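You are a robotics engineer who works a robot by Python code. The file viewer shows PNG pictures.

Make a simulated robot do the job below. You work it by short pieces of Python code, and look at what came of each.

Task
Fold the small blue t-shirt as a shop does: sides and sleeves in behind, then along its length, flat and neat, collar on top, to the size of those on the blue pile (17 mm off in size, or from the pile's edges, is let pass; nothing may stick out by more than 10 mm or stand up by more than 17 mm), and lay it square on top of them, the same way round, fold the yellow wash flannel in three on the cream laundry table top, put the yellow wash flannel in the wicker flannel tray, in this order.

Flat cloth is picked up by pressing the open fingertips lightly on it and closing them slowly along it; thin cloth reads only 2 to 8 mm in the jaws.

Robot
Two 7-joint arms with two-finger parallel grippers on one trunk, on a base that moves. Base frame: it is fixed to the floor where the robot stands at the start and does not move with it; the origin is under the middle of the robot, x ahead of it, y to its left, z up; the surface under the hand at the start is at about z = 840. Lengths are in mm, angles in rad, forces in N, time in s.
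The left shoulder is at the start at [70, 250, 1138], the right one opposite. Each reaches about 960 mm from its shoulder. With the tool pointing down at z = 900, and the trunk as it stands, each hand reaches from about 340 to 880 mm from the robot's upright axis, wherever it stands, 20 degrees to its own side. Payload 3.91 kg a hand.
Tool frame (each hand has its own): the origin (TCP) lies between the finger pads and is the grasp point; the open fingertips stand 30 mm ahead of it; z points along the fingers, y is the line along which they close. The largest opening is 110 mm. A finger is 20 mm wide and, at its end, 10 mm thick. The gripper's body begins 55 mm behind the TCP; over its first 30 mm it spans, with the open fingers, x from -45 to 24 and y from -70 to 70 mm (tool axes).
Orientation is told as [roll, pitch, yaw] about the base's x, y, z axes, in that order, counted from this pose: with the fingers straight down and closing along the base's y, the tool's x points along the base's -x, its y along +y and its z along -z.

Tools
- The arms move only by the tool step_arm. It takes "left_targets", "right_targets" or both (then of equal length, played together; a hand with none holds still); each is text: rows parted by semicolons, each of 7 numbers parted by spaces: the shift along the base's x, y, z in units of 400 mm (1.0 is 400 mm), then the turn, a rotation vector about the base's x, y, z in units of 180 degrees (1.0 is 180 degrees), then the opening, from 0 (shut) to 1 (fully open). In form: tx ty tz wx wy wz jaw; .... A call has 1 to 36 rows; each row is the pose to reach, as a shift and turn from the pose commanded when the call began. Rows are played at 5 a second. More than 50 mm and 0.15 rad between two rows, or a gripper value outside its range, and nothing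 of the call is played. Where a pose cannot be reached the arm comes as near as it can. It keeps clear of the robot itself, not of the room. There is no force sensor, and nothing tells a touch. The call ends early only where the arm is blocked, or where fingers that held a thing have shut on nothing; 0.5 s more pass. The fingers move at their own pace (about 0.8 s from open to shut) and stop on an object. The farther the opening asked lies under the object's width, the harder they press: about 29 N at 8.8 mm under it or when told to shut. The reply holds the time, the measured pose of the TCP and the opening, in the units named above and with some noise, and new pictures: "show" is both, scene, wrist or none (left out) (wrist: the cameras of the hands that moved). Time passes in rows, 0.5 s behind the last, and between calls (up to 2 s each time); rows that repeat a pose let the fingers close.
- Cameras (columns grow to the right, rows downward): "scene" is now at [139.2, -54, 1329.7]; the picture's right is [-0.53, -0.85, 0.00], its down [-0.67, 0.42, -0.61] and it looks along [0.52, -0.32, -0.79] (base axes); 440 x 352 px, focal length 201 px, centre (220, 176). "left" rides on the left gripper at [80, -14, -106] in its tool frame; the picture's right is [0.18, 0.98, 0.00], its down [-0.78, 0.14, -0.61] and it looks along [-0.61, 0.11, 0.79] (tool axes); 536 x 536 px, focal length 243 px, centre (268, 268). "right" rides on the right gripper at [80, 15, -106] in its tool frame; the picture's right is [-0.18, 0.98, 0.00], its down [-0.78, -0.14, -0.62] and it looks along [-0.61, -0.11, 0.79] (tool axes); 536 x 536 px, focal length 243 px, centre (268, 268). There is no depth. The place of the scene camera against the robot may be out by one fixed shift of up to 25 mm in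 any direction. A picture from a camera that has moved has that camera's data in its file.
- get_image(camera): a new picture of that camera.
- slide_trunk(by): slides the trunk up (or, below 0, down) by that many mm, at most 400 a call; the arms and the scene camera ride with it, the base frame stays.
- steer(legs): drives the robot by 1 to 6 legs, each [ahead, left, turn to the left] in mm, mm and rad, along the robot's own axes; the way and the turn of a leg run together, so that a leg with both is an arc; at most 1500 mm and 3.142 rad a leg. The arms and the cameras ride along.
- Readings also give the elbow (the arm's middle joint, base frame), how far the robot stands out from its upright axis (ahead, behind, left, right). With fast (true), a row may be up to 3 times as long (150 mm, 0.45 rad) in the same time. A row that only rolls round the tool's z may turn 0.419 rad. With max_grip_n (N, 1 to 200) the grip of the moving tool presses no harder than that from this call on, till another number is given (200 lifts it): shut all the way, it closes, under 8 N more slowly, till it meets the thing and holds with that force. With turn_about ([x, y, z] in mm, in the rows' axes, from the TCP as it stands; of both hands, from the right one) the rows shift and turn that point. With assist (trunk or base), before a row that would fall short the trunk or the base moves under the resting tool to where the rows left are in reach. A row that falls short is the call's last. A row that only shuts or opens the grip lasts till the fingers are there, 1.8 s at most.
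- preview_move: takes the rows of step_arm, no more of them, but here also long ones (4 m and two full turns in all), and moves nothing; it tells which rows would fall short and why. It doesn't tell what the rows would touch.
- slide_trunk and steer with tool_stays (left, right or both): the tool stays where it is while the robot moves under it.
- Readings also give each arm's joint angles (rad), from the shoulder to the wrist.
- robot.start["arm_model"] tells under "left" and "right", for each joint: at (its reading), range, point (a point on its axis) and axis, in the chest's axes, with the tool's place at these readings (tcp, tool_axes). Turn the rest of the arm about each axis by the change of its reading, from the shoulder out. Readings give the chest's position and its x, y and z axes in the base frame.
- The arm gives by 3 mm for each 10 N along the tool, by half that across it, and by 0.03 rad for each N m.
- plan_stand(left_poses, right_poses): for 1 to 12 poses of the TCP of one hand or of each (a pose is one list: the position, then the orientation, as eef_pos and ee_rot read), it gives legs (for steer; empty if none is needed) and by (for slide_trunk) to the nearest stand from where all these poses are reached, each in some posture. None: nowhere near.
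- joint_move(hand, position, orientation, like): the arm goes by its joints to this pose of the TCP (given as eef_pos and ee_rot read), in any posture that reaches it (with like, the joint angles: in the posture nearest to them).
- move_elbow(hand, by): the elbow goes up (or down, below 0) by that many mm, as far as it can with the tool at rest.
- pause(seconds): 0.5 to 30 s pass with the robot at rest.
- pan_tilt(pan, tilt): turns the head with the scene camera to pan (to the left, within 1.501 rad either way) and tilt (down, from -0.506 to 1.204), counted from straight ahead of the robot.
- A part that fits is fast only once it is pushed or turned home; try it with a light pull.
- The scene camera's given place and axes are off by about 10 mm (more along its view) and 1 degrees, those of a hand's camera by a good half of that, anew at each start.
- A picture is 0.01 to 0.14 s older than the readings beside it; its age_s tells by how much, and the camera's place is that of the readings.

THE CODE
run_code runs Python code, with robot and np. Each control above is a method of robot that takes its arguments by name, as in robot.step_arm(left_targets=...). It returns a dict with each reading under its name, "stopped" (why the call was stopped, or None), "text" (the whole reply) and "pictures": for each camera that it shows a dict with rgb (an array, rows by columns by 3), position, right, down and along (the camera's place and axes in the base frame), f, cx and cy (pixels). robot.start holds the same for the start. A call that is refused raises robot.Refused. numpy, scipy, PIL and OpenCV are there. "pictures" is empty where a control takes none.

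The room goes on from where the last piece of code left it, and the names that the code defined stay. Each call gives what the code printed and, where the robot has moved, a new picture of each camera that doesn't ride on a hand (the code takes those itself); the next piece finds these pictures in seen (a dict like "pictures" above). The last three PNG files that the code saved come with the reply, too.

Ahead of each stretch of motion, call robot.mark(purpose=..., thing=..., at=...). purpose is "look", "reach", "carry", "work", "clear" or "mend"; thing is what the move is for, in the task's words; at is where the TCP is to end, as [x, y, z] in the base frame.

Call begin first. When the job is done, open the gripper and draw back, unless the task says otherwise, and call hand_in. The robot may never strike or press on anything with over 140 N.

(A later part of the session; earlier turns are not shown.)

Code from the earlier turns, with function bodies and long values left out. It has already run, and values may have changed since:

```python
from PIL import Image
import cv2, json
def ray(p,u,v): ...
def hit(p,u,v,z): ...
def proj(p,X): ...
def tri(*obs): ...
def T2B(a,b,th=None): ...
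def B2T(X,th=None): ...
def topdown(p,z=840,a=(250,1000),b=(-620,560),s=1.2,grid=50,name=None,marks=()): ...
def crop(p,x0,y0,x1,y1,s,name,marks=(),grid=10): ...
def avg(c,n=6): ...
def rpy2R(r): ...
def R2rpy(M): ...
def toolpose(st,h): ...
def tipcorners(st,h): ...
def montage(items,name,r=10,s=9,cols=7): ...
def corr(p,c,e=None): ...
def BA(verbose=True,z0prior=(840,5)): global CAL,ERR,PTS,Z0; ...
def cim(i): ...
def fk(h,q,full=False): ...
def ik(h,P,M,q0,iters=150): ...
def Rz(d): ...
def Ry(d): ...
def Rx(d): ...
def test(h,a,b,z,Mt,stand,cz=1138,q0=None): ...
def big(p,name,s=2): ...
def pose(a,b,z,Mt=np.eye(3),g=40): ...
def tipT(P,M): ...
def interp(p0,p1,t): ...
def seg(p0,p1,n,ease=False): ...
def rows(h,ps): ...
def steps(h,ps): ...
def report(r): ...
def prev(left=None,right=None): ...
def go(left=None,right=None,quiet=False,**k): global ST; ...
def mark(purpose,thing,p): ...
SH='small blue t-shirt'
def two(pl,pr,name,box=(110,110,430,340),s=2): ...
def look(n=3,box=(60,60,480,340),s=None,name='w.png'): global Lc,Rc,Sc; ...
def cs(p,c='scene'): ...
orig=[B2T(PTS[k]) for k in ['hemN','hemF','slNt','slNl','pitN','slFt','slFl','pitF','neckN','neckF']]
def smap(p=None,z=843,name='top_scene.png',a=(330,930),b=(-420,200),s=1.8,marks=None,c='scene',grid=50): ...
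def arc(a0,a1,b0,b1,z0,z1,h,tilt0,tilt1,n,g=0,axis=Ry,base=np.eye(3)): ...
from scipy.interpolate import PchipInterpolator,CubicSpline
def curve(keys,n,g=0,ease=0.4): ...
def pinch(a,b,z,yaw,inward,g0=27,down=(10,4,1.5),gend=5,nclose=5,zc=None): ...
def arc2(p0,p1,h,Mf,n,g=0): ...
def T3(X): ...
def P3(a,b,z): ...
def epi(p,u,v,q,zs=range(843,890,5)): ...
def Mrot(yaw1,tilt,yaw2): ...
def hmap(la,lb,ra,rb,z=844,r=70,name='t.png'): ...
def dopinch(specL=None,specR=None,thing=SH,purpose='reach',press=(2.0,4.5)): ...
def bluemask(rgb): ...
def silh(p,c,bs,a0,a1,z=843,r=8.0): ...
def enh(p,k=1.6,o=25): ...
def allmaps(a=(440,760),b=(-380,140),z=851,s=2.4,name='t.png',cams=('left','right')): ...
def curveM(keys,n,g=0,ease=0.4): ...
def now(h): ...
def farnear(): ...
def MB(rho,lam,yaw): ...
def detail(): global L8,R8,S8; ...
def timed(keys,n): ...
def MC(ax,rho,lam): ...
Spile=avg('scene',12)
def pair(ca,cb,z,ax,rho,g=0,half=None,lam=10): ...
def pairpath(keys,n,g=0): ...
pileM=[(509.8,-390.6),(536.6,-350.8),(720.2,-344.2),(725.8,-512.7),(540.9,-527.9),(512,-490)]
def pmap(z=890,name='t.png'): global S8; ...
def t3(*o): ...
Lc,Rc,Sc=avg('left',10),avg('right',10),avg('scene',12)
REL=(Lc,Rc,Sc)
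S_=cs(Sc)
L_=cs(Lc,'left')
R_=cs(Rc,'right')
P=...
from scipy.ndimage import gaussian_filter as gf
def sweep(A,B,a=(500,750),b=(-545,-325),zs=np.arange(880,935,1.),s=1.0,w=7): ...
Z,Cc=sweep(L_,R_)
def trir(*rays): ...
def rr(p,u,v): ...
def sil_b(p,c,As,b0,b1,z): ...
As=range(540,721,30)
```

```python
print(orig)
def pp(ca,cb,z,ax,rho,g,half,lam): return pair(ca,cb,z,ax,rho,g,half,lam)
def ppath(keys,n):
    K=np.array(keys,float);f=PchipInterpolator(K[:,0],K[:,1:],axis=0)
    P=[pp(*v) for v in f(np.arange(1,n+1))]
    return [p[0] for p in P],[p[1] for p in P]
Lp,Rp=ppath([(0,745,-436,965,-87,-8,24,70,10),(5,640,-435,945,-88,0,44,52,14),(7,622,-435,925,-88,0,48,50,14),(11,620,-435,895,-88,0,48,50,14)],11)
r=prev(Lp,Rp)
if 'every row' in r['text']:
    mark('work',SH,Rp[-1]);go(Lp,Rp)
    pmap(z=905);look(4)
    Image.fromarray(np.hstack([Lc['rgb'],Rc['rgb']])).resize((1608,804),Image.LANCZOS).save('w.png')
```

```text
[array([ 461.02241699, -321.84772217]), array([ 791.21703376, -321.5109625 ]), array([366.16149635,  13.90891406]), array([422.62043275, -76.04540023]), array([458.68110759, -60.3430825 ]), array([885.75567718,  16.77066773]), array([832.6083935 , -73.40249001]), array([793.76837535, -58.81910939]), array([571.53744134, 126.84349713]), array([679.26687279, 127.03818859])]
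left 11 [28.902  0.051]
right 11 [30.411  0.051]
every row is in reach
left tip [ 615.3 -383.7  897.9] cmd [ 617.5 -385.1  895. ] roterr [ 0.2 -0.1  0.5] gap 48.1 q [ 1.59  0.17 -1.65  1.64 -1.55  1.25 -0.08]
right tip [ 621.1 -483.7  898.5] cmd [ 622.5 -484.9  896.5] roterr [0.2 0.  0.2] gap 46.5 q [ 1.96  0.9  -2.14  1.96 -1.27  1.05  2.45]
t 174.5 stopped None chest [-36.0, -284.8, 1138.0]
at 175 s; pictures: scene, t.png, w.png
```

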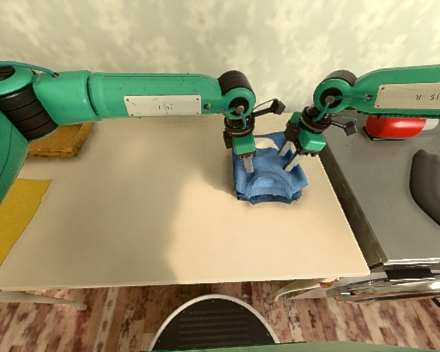

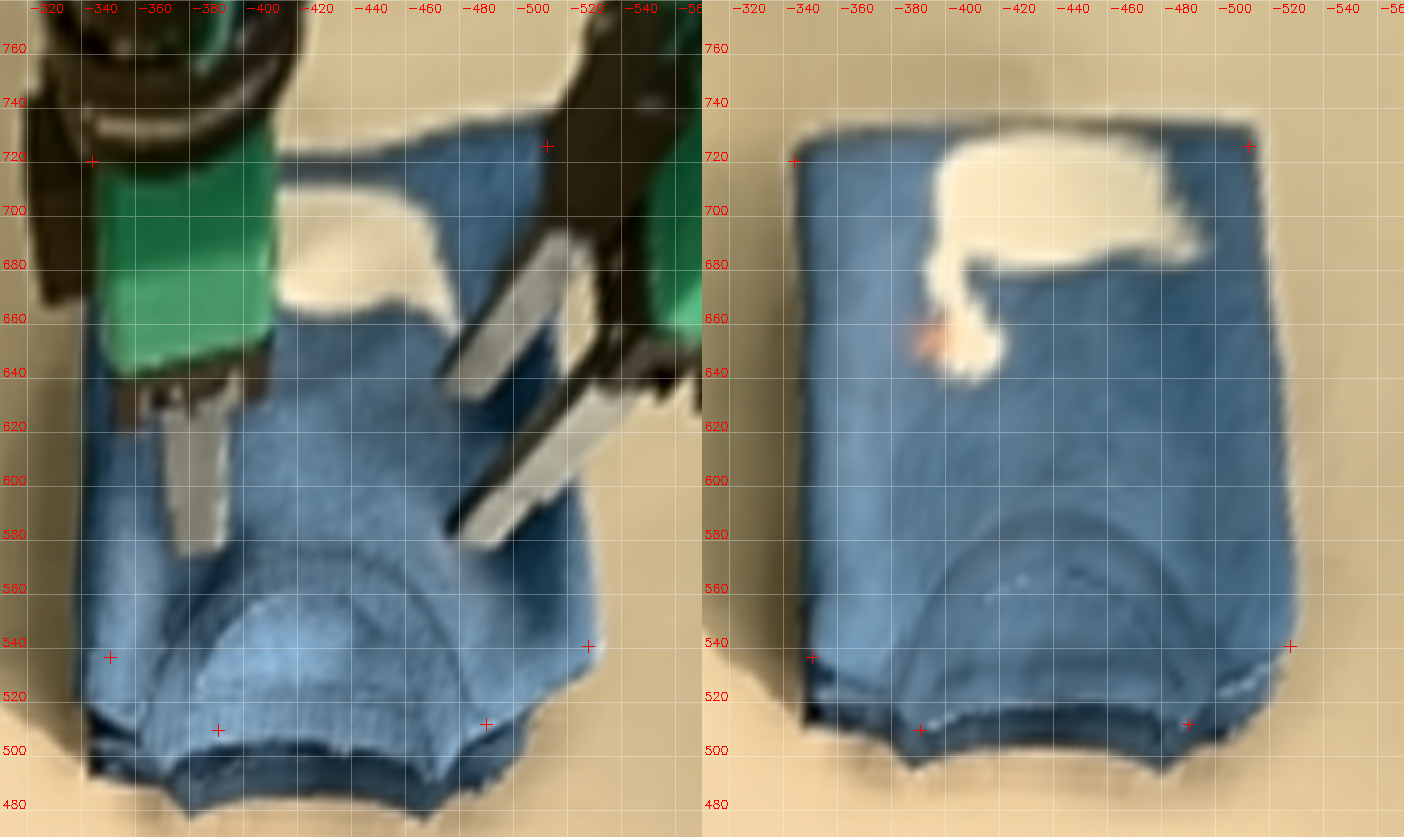

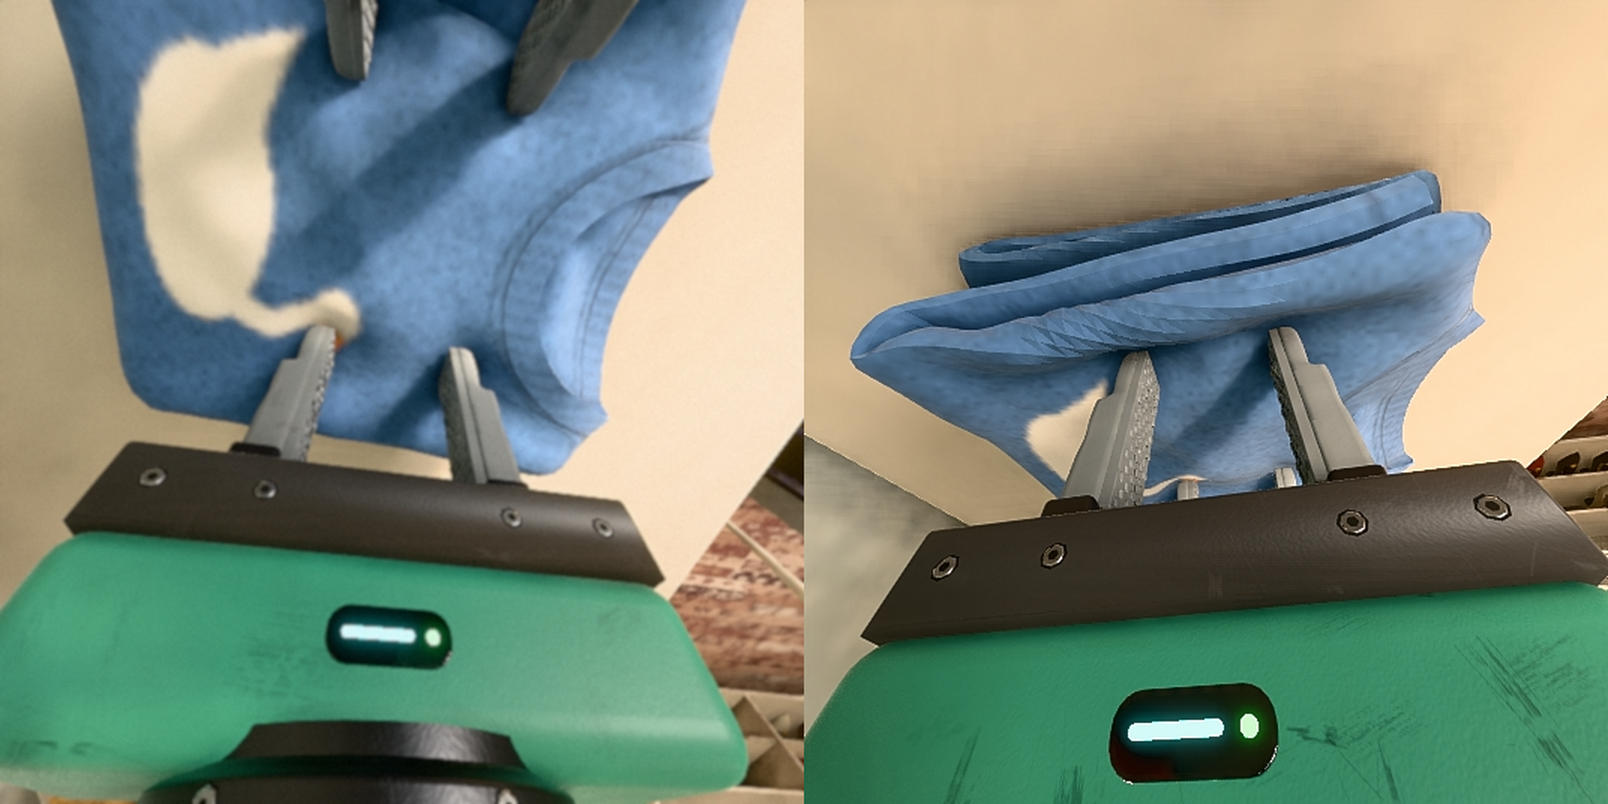

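```python
PR=(Lc,Rc,Sc)
Lp,Rp=ppath([(0,620,-435,895,-88,0,48,50,14),(3,618,-435,928,-88,0,48,55,14),(8,580,-437,935,-88,0,40,125,12)],8)
r=prev(Lp,Rp)
if 'every row' in r['text']:
    mark('reach',SH,Rp[-1]);go(Lp,Rp)
    look(6)
    Image.fromarray(np.hstack([Lc['rgb'],Rc['rgb']])).resize((1608,804),Image.LANCZOS).save('w.png')
    Sc=avg('scene',12)
    Image.fromarray(np.hstack([crop(REL[2],220,120,320,215,8,None),crop(Sc,220,120,320,215,8,None)])).save('c.png')
```

```text
left 8 [23.352  0.011]
right 8 [23.427  0.011]
every row is in reach
left tip [ 572.5 -310.5  936.6] cmd [ 573.7 -312.2  935. ] roterr [0.2 0.4 0.4] gap 39.3 q [ 1.67  0.35 -1.64  1.88 -1.49  1.31 -0.02]
right tip [ 585.5 -560.2  937.6] cmd [ 586.3 -561.8  936.5] roterr [0.1 0.1 0.2] gap 39.4 q [ 2.1   1.11 -2.17  2.05 -1.27  1.22  2.36]
t 177.7 stopped None chest [-36.1, -284.7, 1137.5]
at 178 s; pictures: scene, w.png, c.png
```

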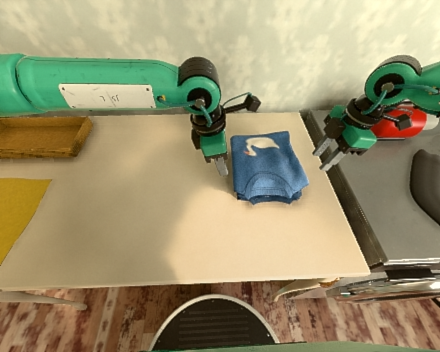

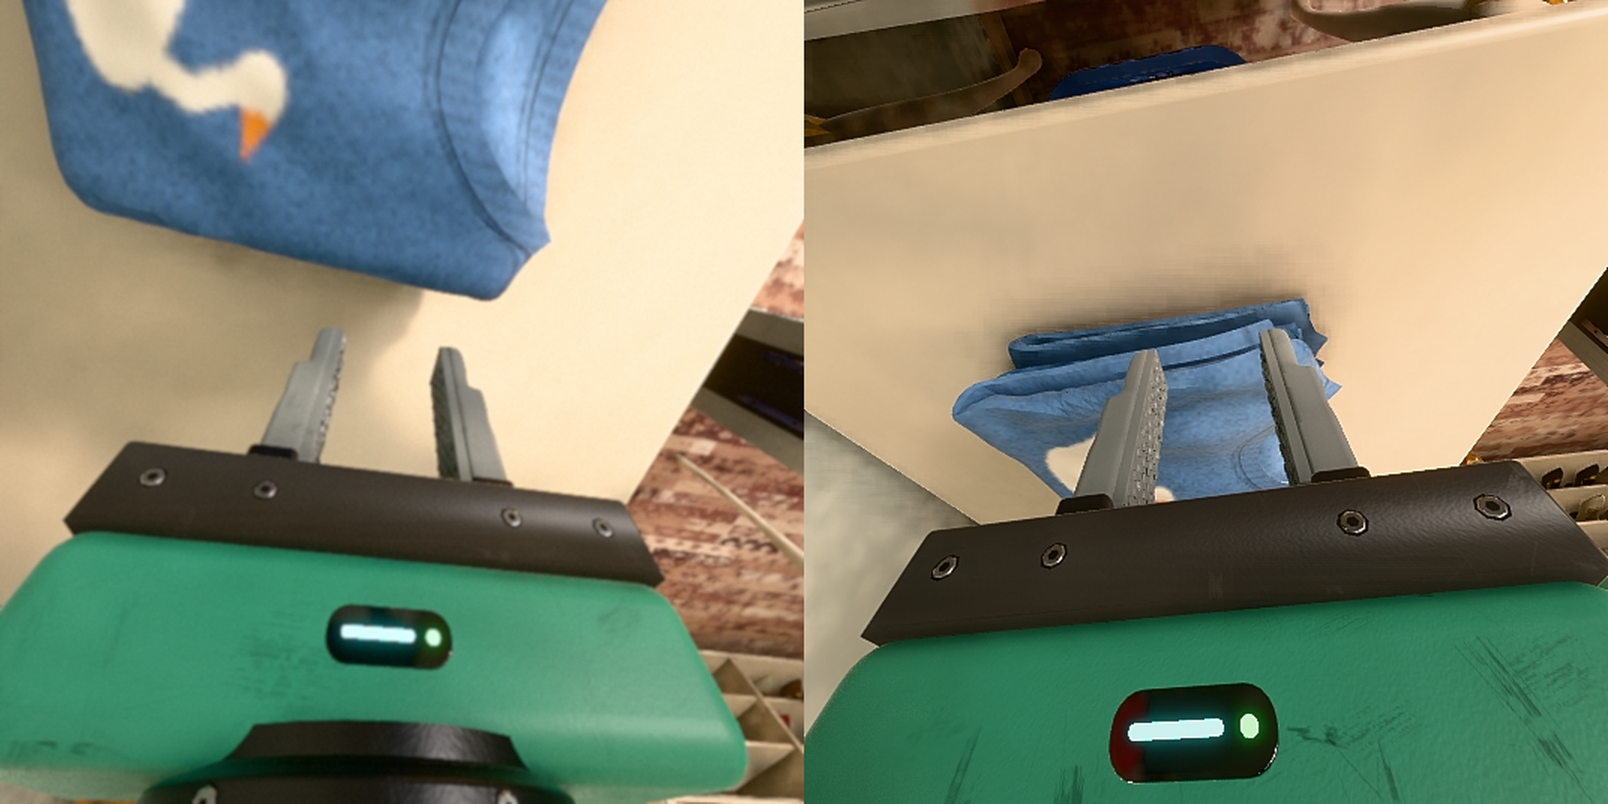

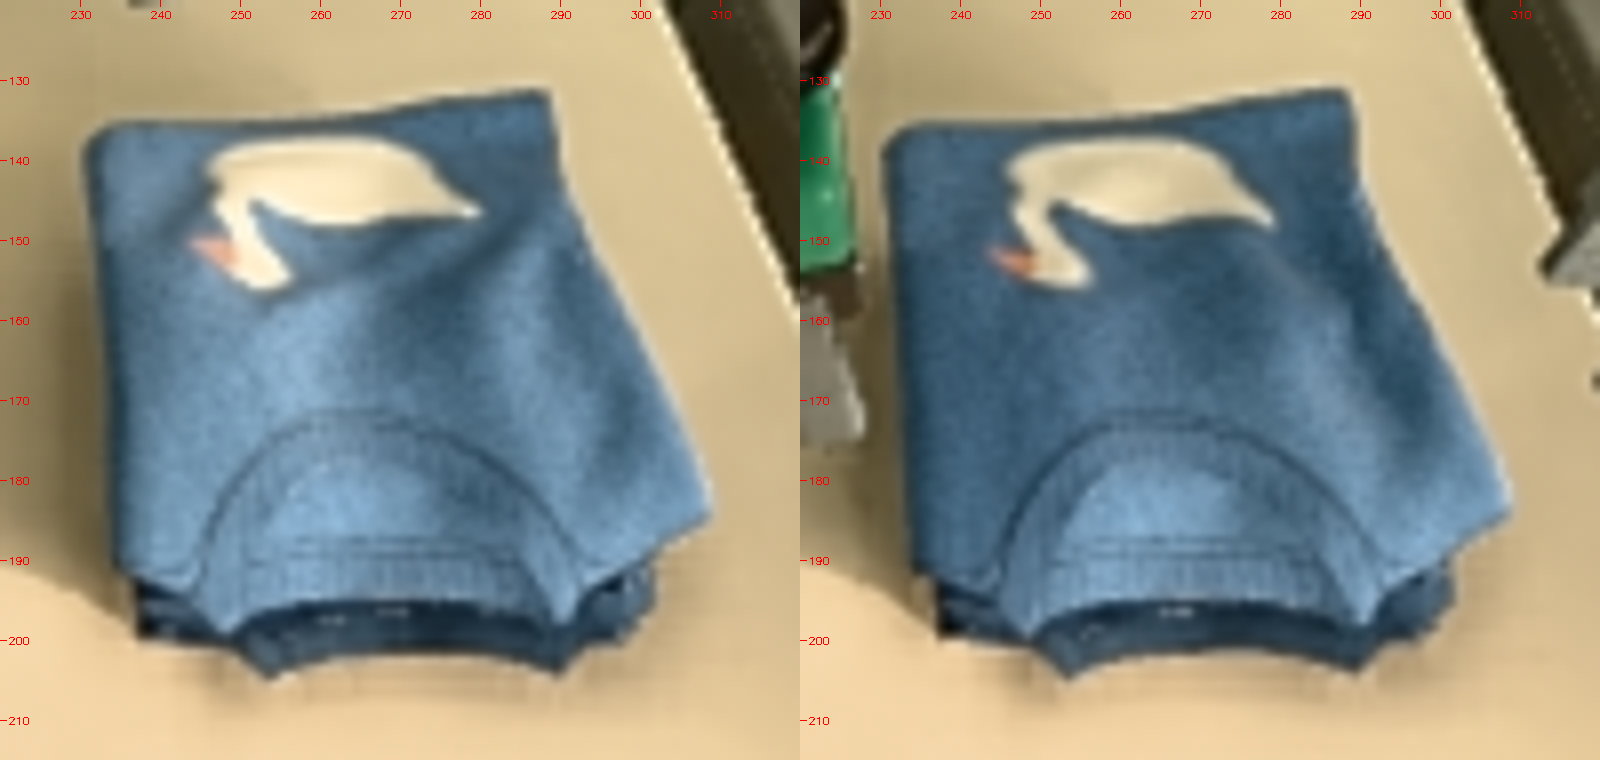

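```python
Lc,Rc=avg('left',10),avg('right',12)
S_=cs(Sc);L_=cs(Lc,'left');R_=cs(Rc,'right')
print(T3(L_['position']),T3(R_['position']))
crop(Rc,90,185,370,340,6,'a.png')
topdown(L_,z=905,a=(480,760),b=(-450,-300),s=4,grid=10,name='b.png',marks=pileM);
V4=(Lc,Rc,Sc)
```

```text
[ 584.2 -365.  1087.2] [ 579.1 -661.2 1044.7]
at 178 s; pictures: a.png, b.png
```

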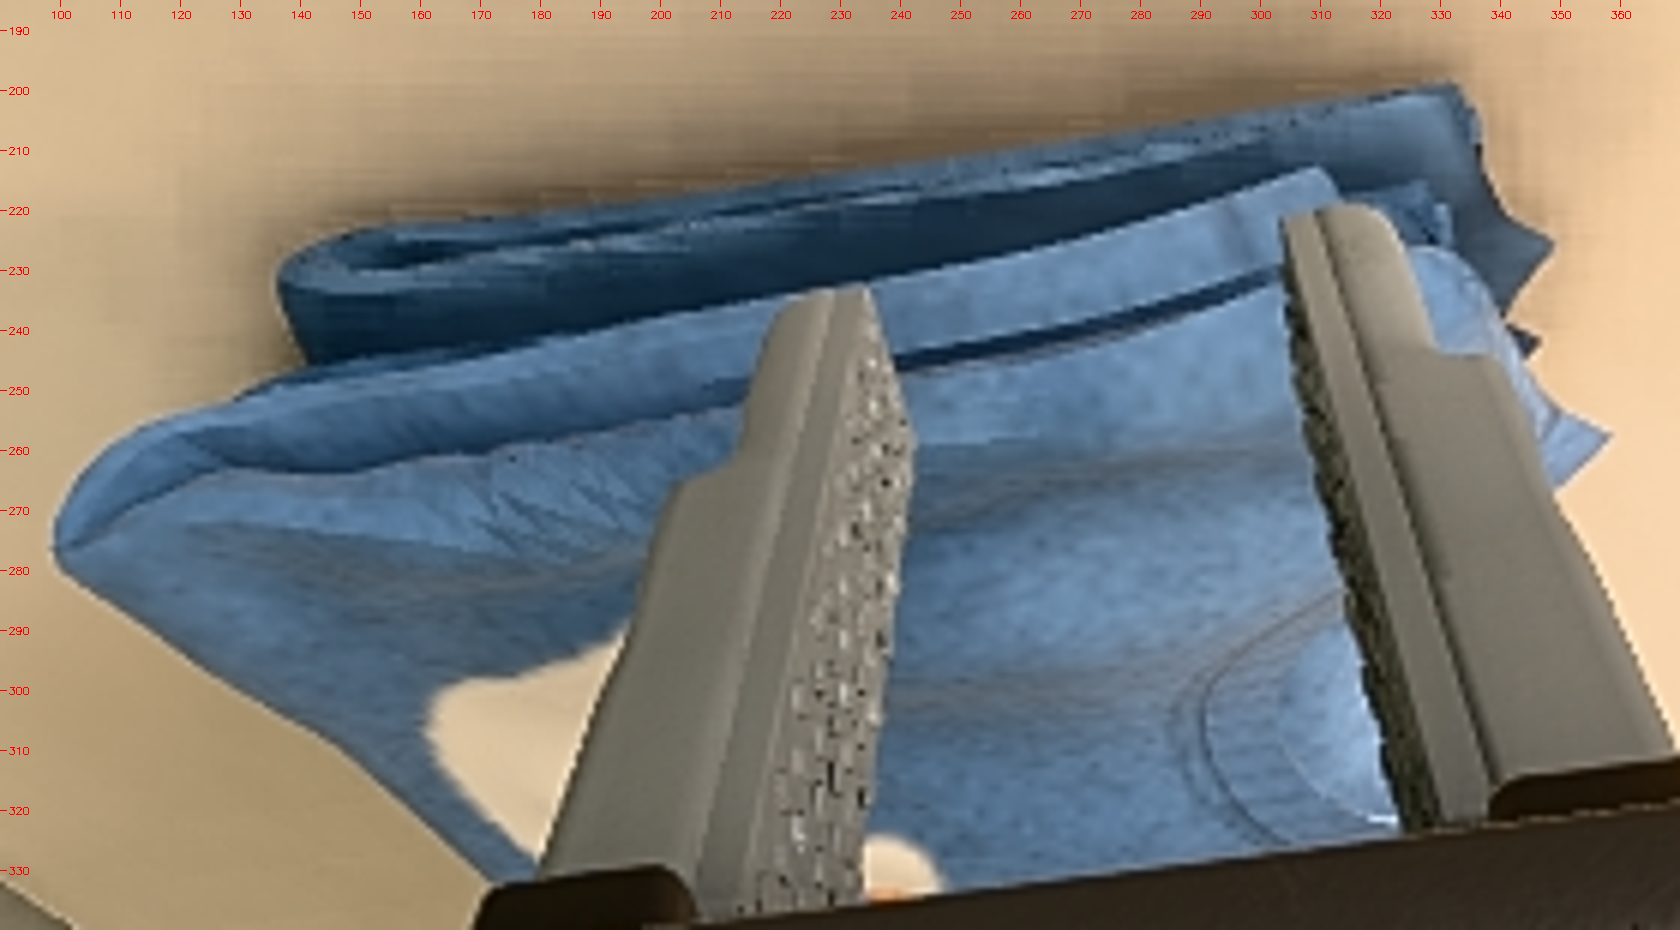

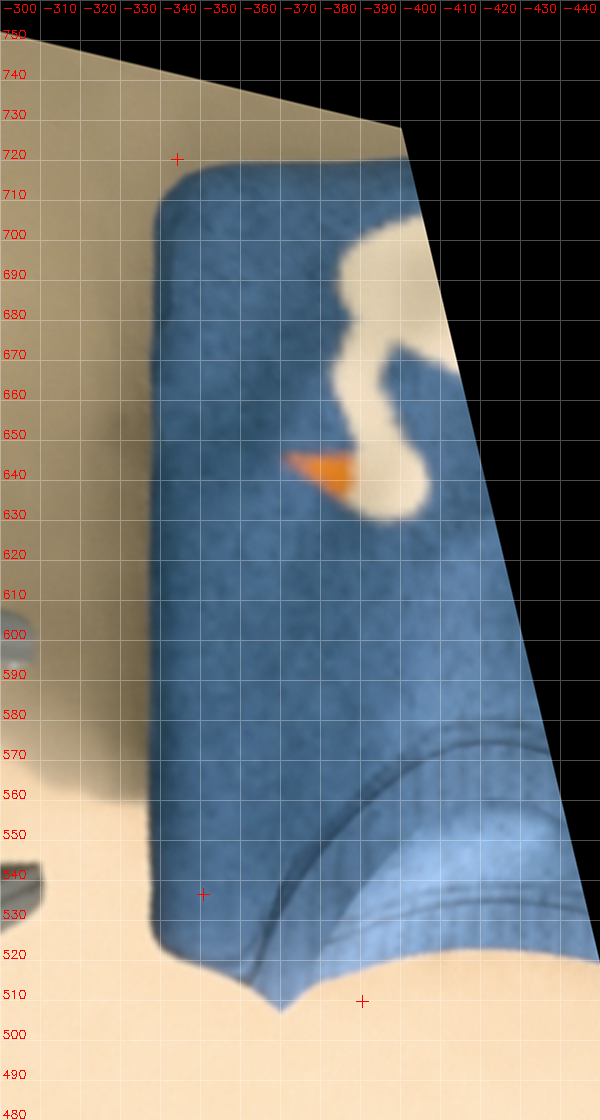

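```python
R3=cs(REL[1],'right');Rq=cs(PR[1],'right');R4=R_;L3=cs(REL[0],'left');L4=L_
print('hem',t3((R4,309.5,213),(R3,500.5,89.5)),t3((R4,309.5,213),(R3,500.5,89.5),(Rq,417,114.7)))
print('farR',t3((R4,99.5,277),(R3,273,169)),t3((R4,99.5,277),(R3,273,169),(Rq,31.5,238.7),(S_,288.7,131)))
print('neckR',t3((R4,358.3,257.7),(R3,510,158.5)),t3((R4,358.3,257.7),(R3,510,158.5),(S_,289.7,198)))
print('bottom neckR',t3((R4,349,225.5),(S_,289.5,205)))
print('bottom near corner',[T3(hit(R4,332.5,199,z)).round(1) for z in (842,846)],trir(((523.4,-521.4,850),(539,-526.4,860)),rr(R4,333,200)))
print('bottom far corner',trir(((720.6,-519,850),(723.5,-524.2,860)),rr(R4,136.5,231)))
print('top shirt near corner',[T3(hit(R4,327,215.5,z)).round(1) for z in (860,866,872,878)])
print('top shirt neck',[T3(hit(R4,346.3,241.7,z)).round(1) for z in (860,866,872,878)])
print('top shirt far',[T3(hit(R4,129,251,z)).round(1) for z in (860,866,872,878)])
print('beak',t3((L4,163,107),(S_,243.6,151)))
a=crop(Spile,220,125,320,215,12,'c.png')
print(Spile['position'],Sc['position'])
```

```text
hem (array([ 554.8, -536.6,  887.6]), [1.3, 1.3]) (array([ 553.6, -537.4,  888.3]), [2.0, 2.0, 2.8])
farR (array([ 735.4, -521.1,  911.4]), [0.3, 0.3]) (array([ 733.7, -522.5,  912.4]), [0.6, 2.1, 1.2, 3.0])
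neckR (array([ 507.7, -474.8,  887.5]), [0.9, 0.9]) (array([ 506.3, -476.3,  887.3]), [1.9, 2.3, 3.6])
bottom neckR (array([ 506.4, -487.5,  849.8]), [2.9, 2.9])
bottom near corner [array([ 525.9, -515.5,  842. ]), array([ 527. , -518.4,  846. ])] (array([ 528.5, -522.9,  853.4]), [0.2, 0.2])
bottom far corner (array([ 721.6, -520.4,  854.2]), [0.8, 0.8])
top shirt near corner [array([ 534.7, -510.8,  860. ]), array([ 536.1, -515.7,  866. ]), array([ 537.6, -520.6,  872. ]), array([ 539. , -525.5,  878. ])]
top shirt neck [array([ 512.5, -472.3,  860. ]), array([ 514.7, -478.5,  866. ]), array([ 516.8, -484.6,  872. ]), array([ 519. , -490.7,  878. ])]
top shirt far [array([ 739.4, -499.9,  860. ]), array([ 734.2, -505.2,  866. ]), array([ 729. , -510.4,  872. ]), array([ 723.8, -515.6,  878. ])]
beak (array([ 639.3, -371.1,  921.9]), [0.5, 0.5])
[ 100.9 -347.8 1330. ] [  99.3 -350.2 1329.5]
at 178 s; pictures: c.png
```

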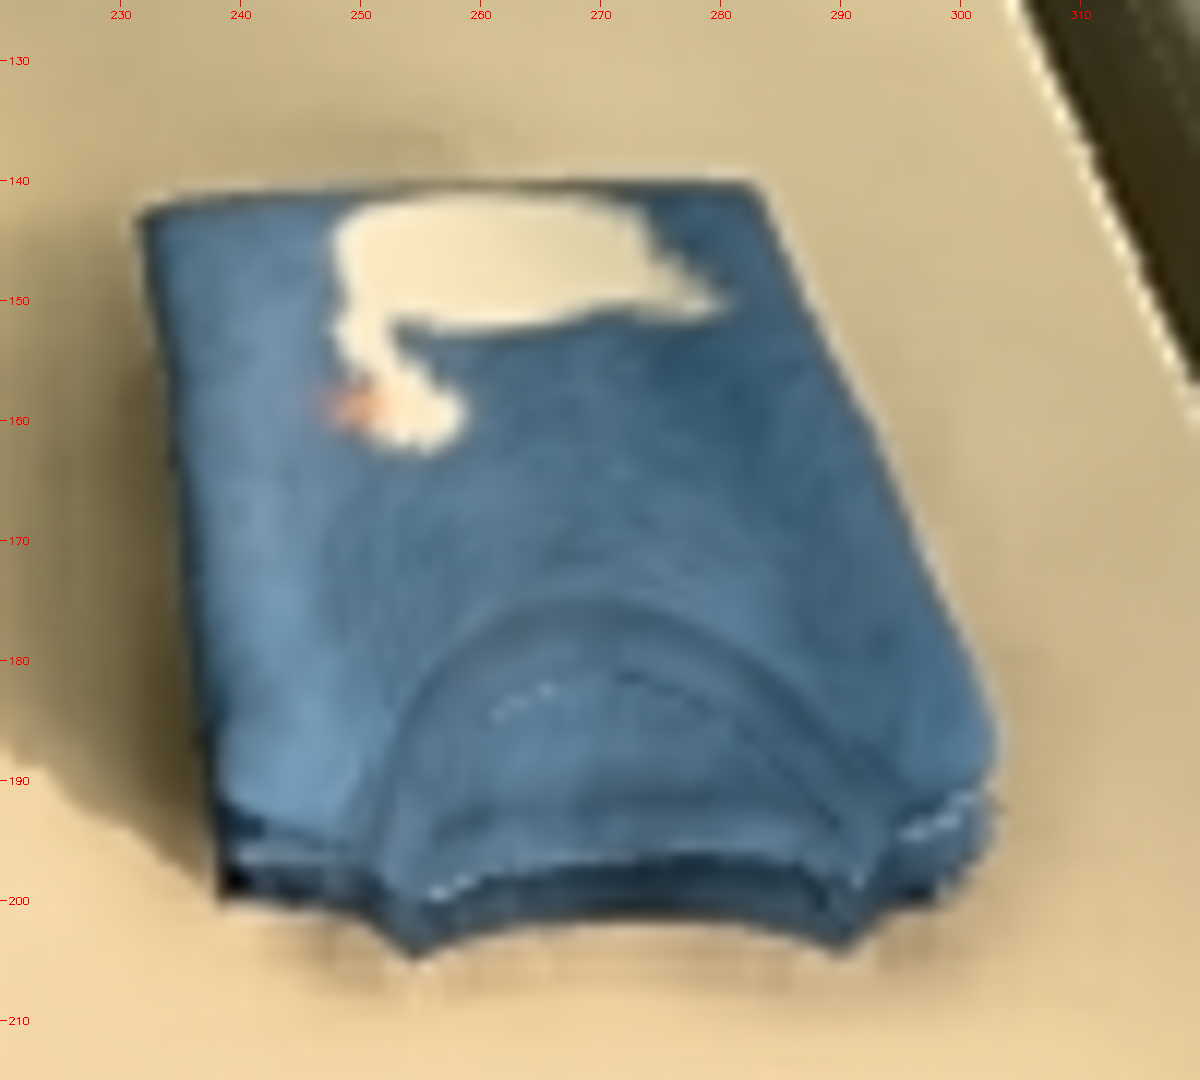

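```python
def hp(a,b,z,lam,g,ax=-88,rho=0): return pose(a,b,z,MC(ax,rho,lam),g)
def hpath(keys,n):
    "keys: (row,a,b,z,lam,g[,ax,rho])"
    K=np.array(keys,float);f=PchipInterpolator(K[:,0],K[:,1:],axis=0)
    return [hp(*v) for v in f(np.arange(1,n+1))]
Lp=hpath([(0,573.7,-312.2,935,-12,40),(3,573,-315,893,-8,42),(5,573,-320,877,-6,42),(7,573,-327,877,-6,42),(13,573,-337,880,-6,42)],13)
Rp=hpath([(0,586.3,-561.8,936.5,12,40),(3,584,-559,893,12,26),(5,583,-554,877,12,24),(7,583,-547,877,12,24),(13,583,-528,882,12,24)],13)
r=prev(Lp,Rp)
if 'every row' in r['text']:
    mark('work',SH,Rp[-1]);go(Lp,Rp)
    look(6)
    Image.fromarray(np.hstack([Lc['rgb'],Rc['rgb']])).resize((1608,804),Image.LANCZOS).save('w.png')
    Sc=avg('scene',12)
    Image.fromarray(np.hstack([crop(V4[2],220,120,320,215,8,None),crop(Sc,220,120,320,215,8,None)])).save('c.png')
```

```text
left 13 [16.386  0.026]
right 13 [17.237  0.   ]
every row is in reach
left tip [ 571.3 -335.   881.7] cmd [ 573. -337.  880.] roterr [0.5 0.  0.2] gap 41.2 q [ 1.62  0.22 -1.72  1.8  -1.56  1.33  0.02]
right tip [ 582.1 -527.   882.9] cmd [ 583. -528.  882.] roterr [-0.2 -0.1  0.2] gap 23.6 q [ 1.92  1.05 -2.11  2.07 -1.4   1.12  2.47]
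t 181.0 stopped None chest [-36.0, -284.9, 1139.3]
at 181 s; pictures: scene, w.png, c.png
```

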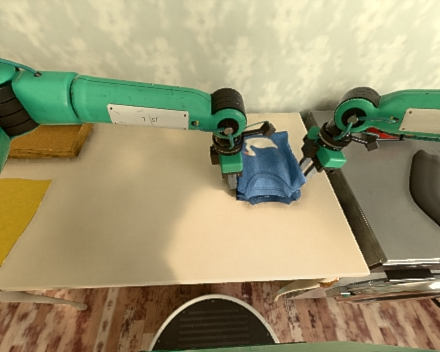

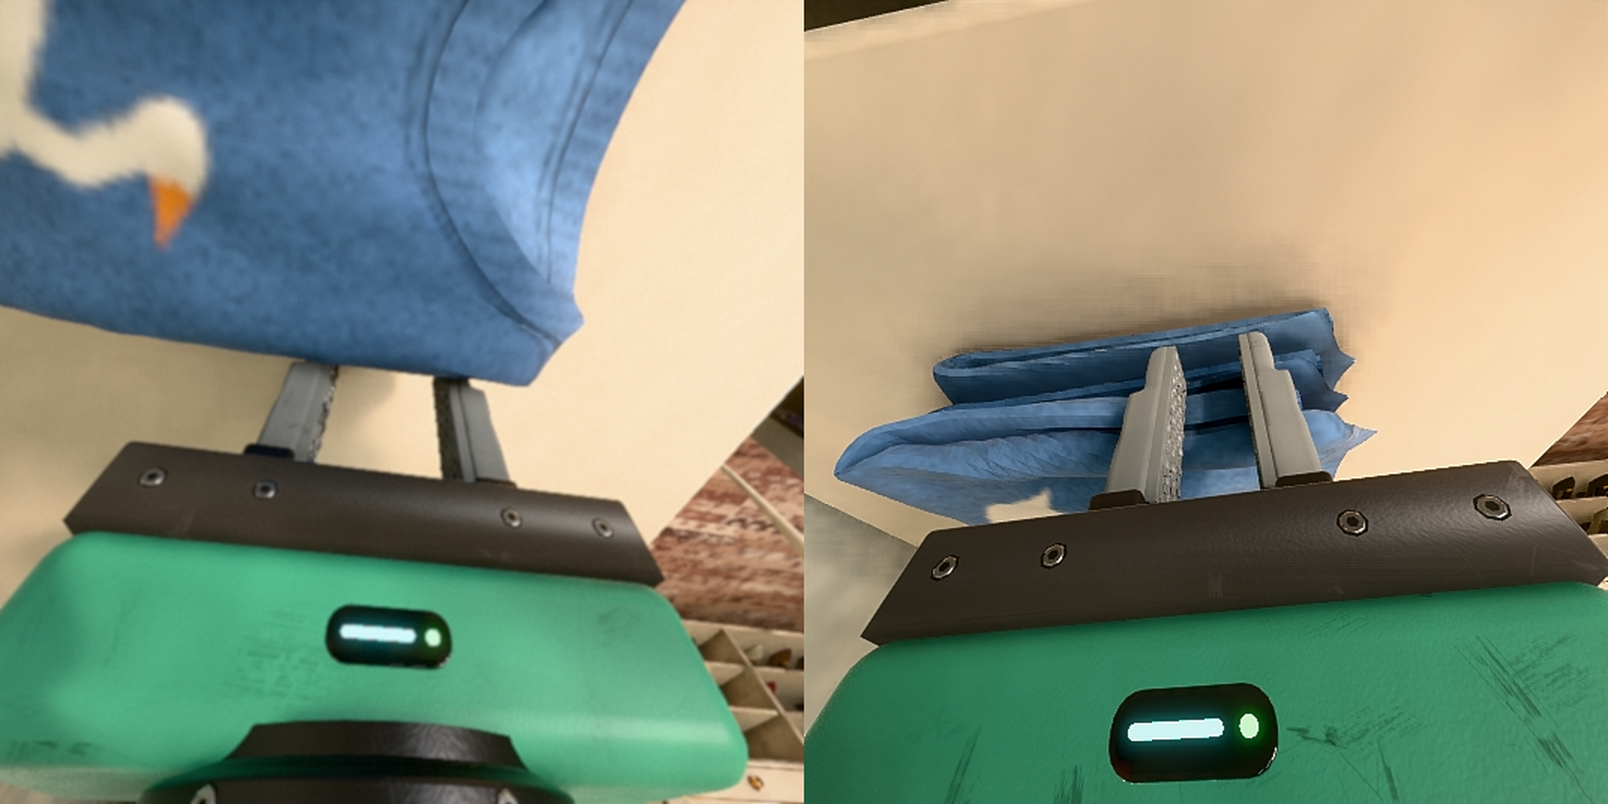

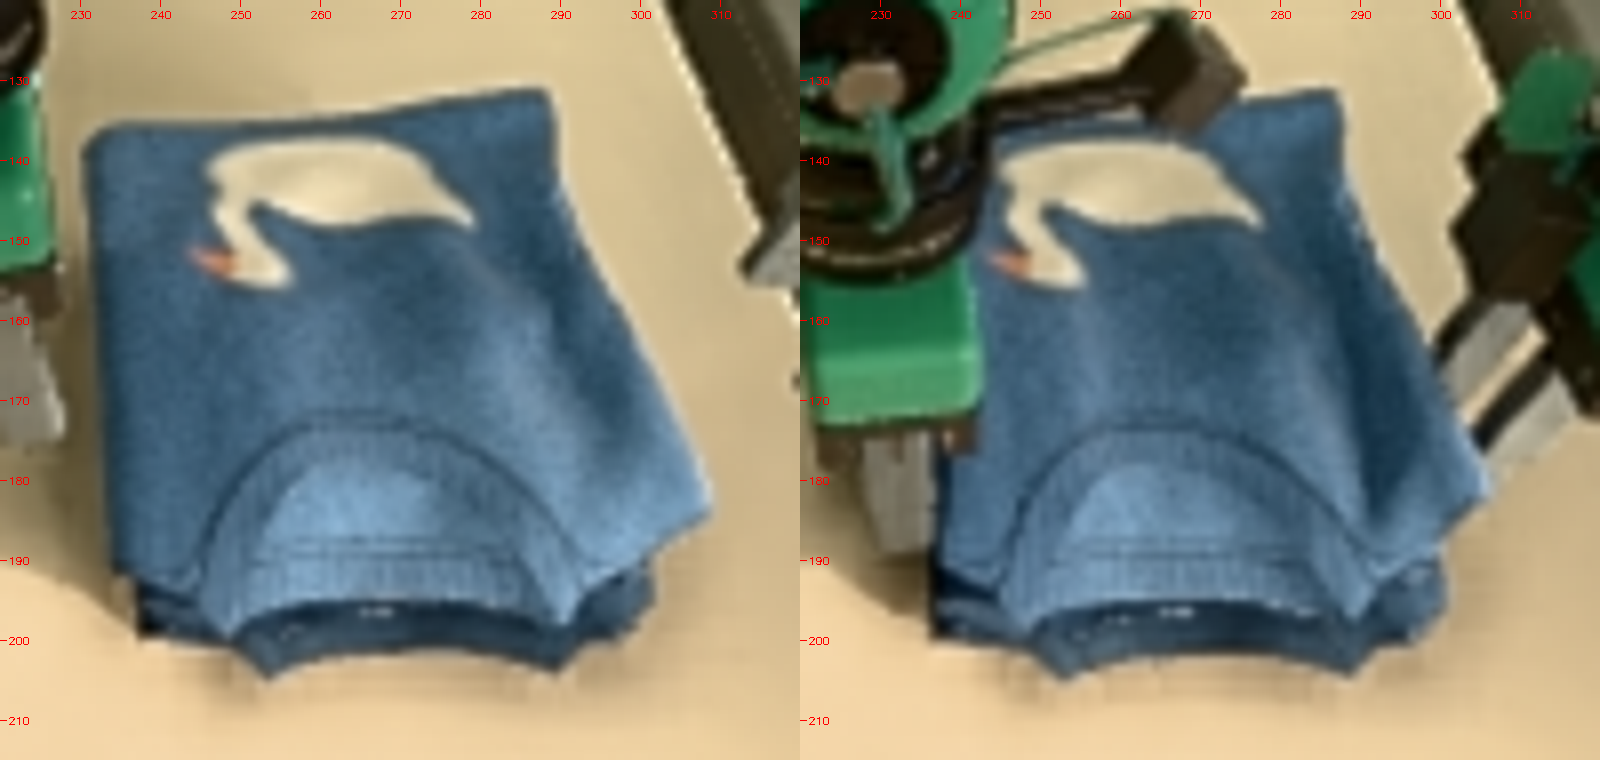

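```python
V5=(Lc,avg('right',10),Sc)
a=crop(V5[1],10,190,400,360,4,None)
Lp=hpath([(0,573,-337,880,-6,42),(4,573,-318,882,-6,42)],4)
Rp=hpath([(0,583,-528,882,12,24),(4,583,-554,880,12,24)],4)
r=prev(Lp,Rp)
if 'every row' in r['text']:
    mark('clear',SH,Rp[-1]);go(Lp,Rp)
    Lc,Rc,Sc=avg('left',8),avg('right',10),avg('scene',12);V6=(Lc,Rc,Sc)
    Image.fromarray(np.vstack([a,crop(Rc,10,190,400,360,4,None)])).save('a.png')
    Image.fromarray(np.hstack([crop(V4[2],220,120,320,215,8,None),crop(Sc,220,120,320,215,8,None)])).save('c.png')
    Image.fromarray(np.hstack([topdown(cs(v[0],'left'),z=905,a=(480,760),b=(-450,-300),s=3.4,grid=10,marks=pileM) for v in (V4,V5,V6)])).save('b.png')
```

```text
left 4 [4.776 0.   ]
right 4 [6.519 0.   ]
every row is in reach
left tip [ 571.9 -317.   882.9] cmd [ 573. -318.  882.] roterr [ 0.3 -0.1  0.3] gap 41.2 q [ 1.62  0.27 -1.72  1.83 -1.56  1.33  0.02]
right tip [ 582.1 -552.1  880.9] cmd [ 583. -554.  880.] roterr [ 0.1 -0.1  0.1] gap 23.6 q [ 1.95  1.1  -2.14  2.06 -1.38  1.13  2.4 ]
t 182.5 stopped None chest [-35.8, -285.1, 1137.4]
at 182 s; pictures: scene, a.png, c.png, b.png
```

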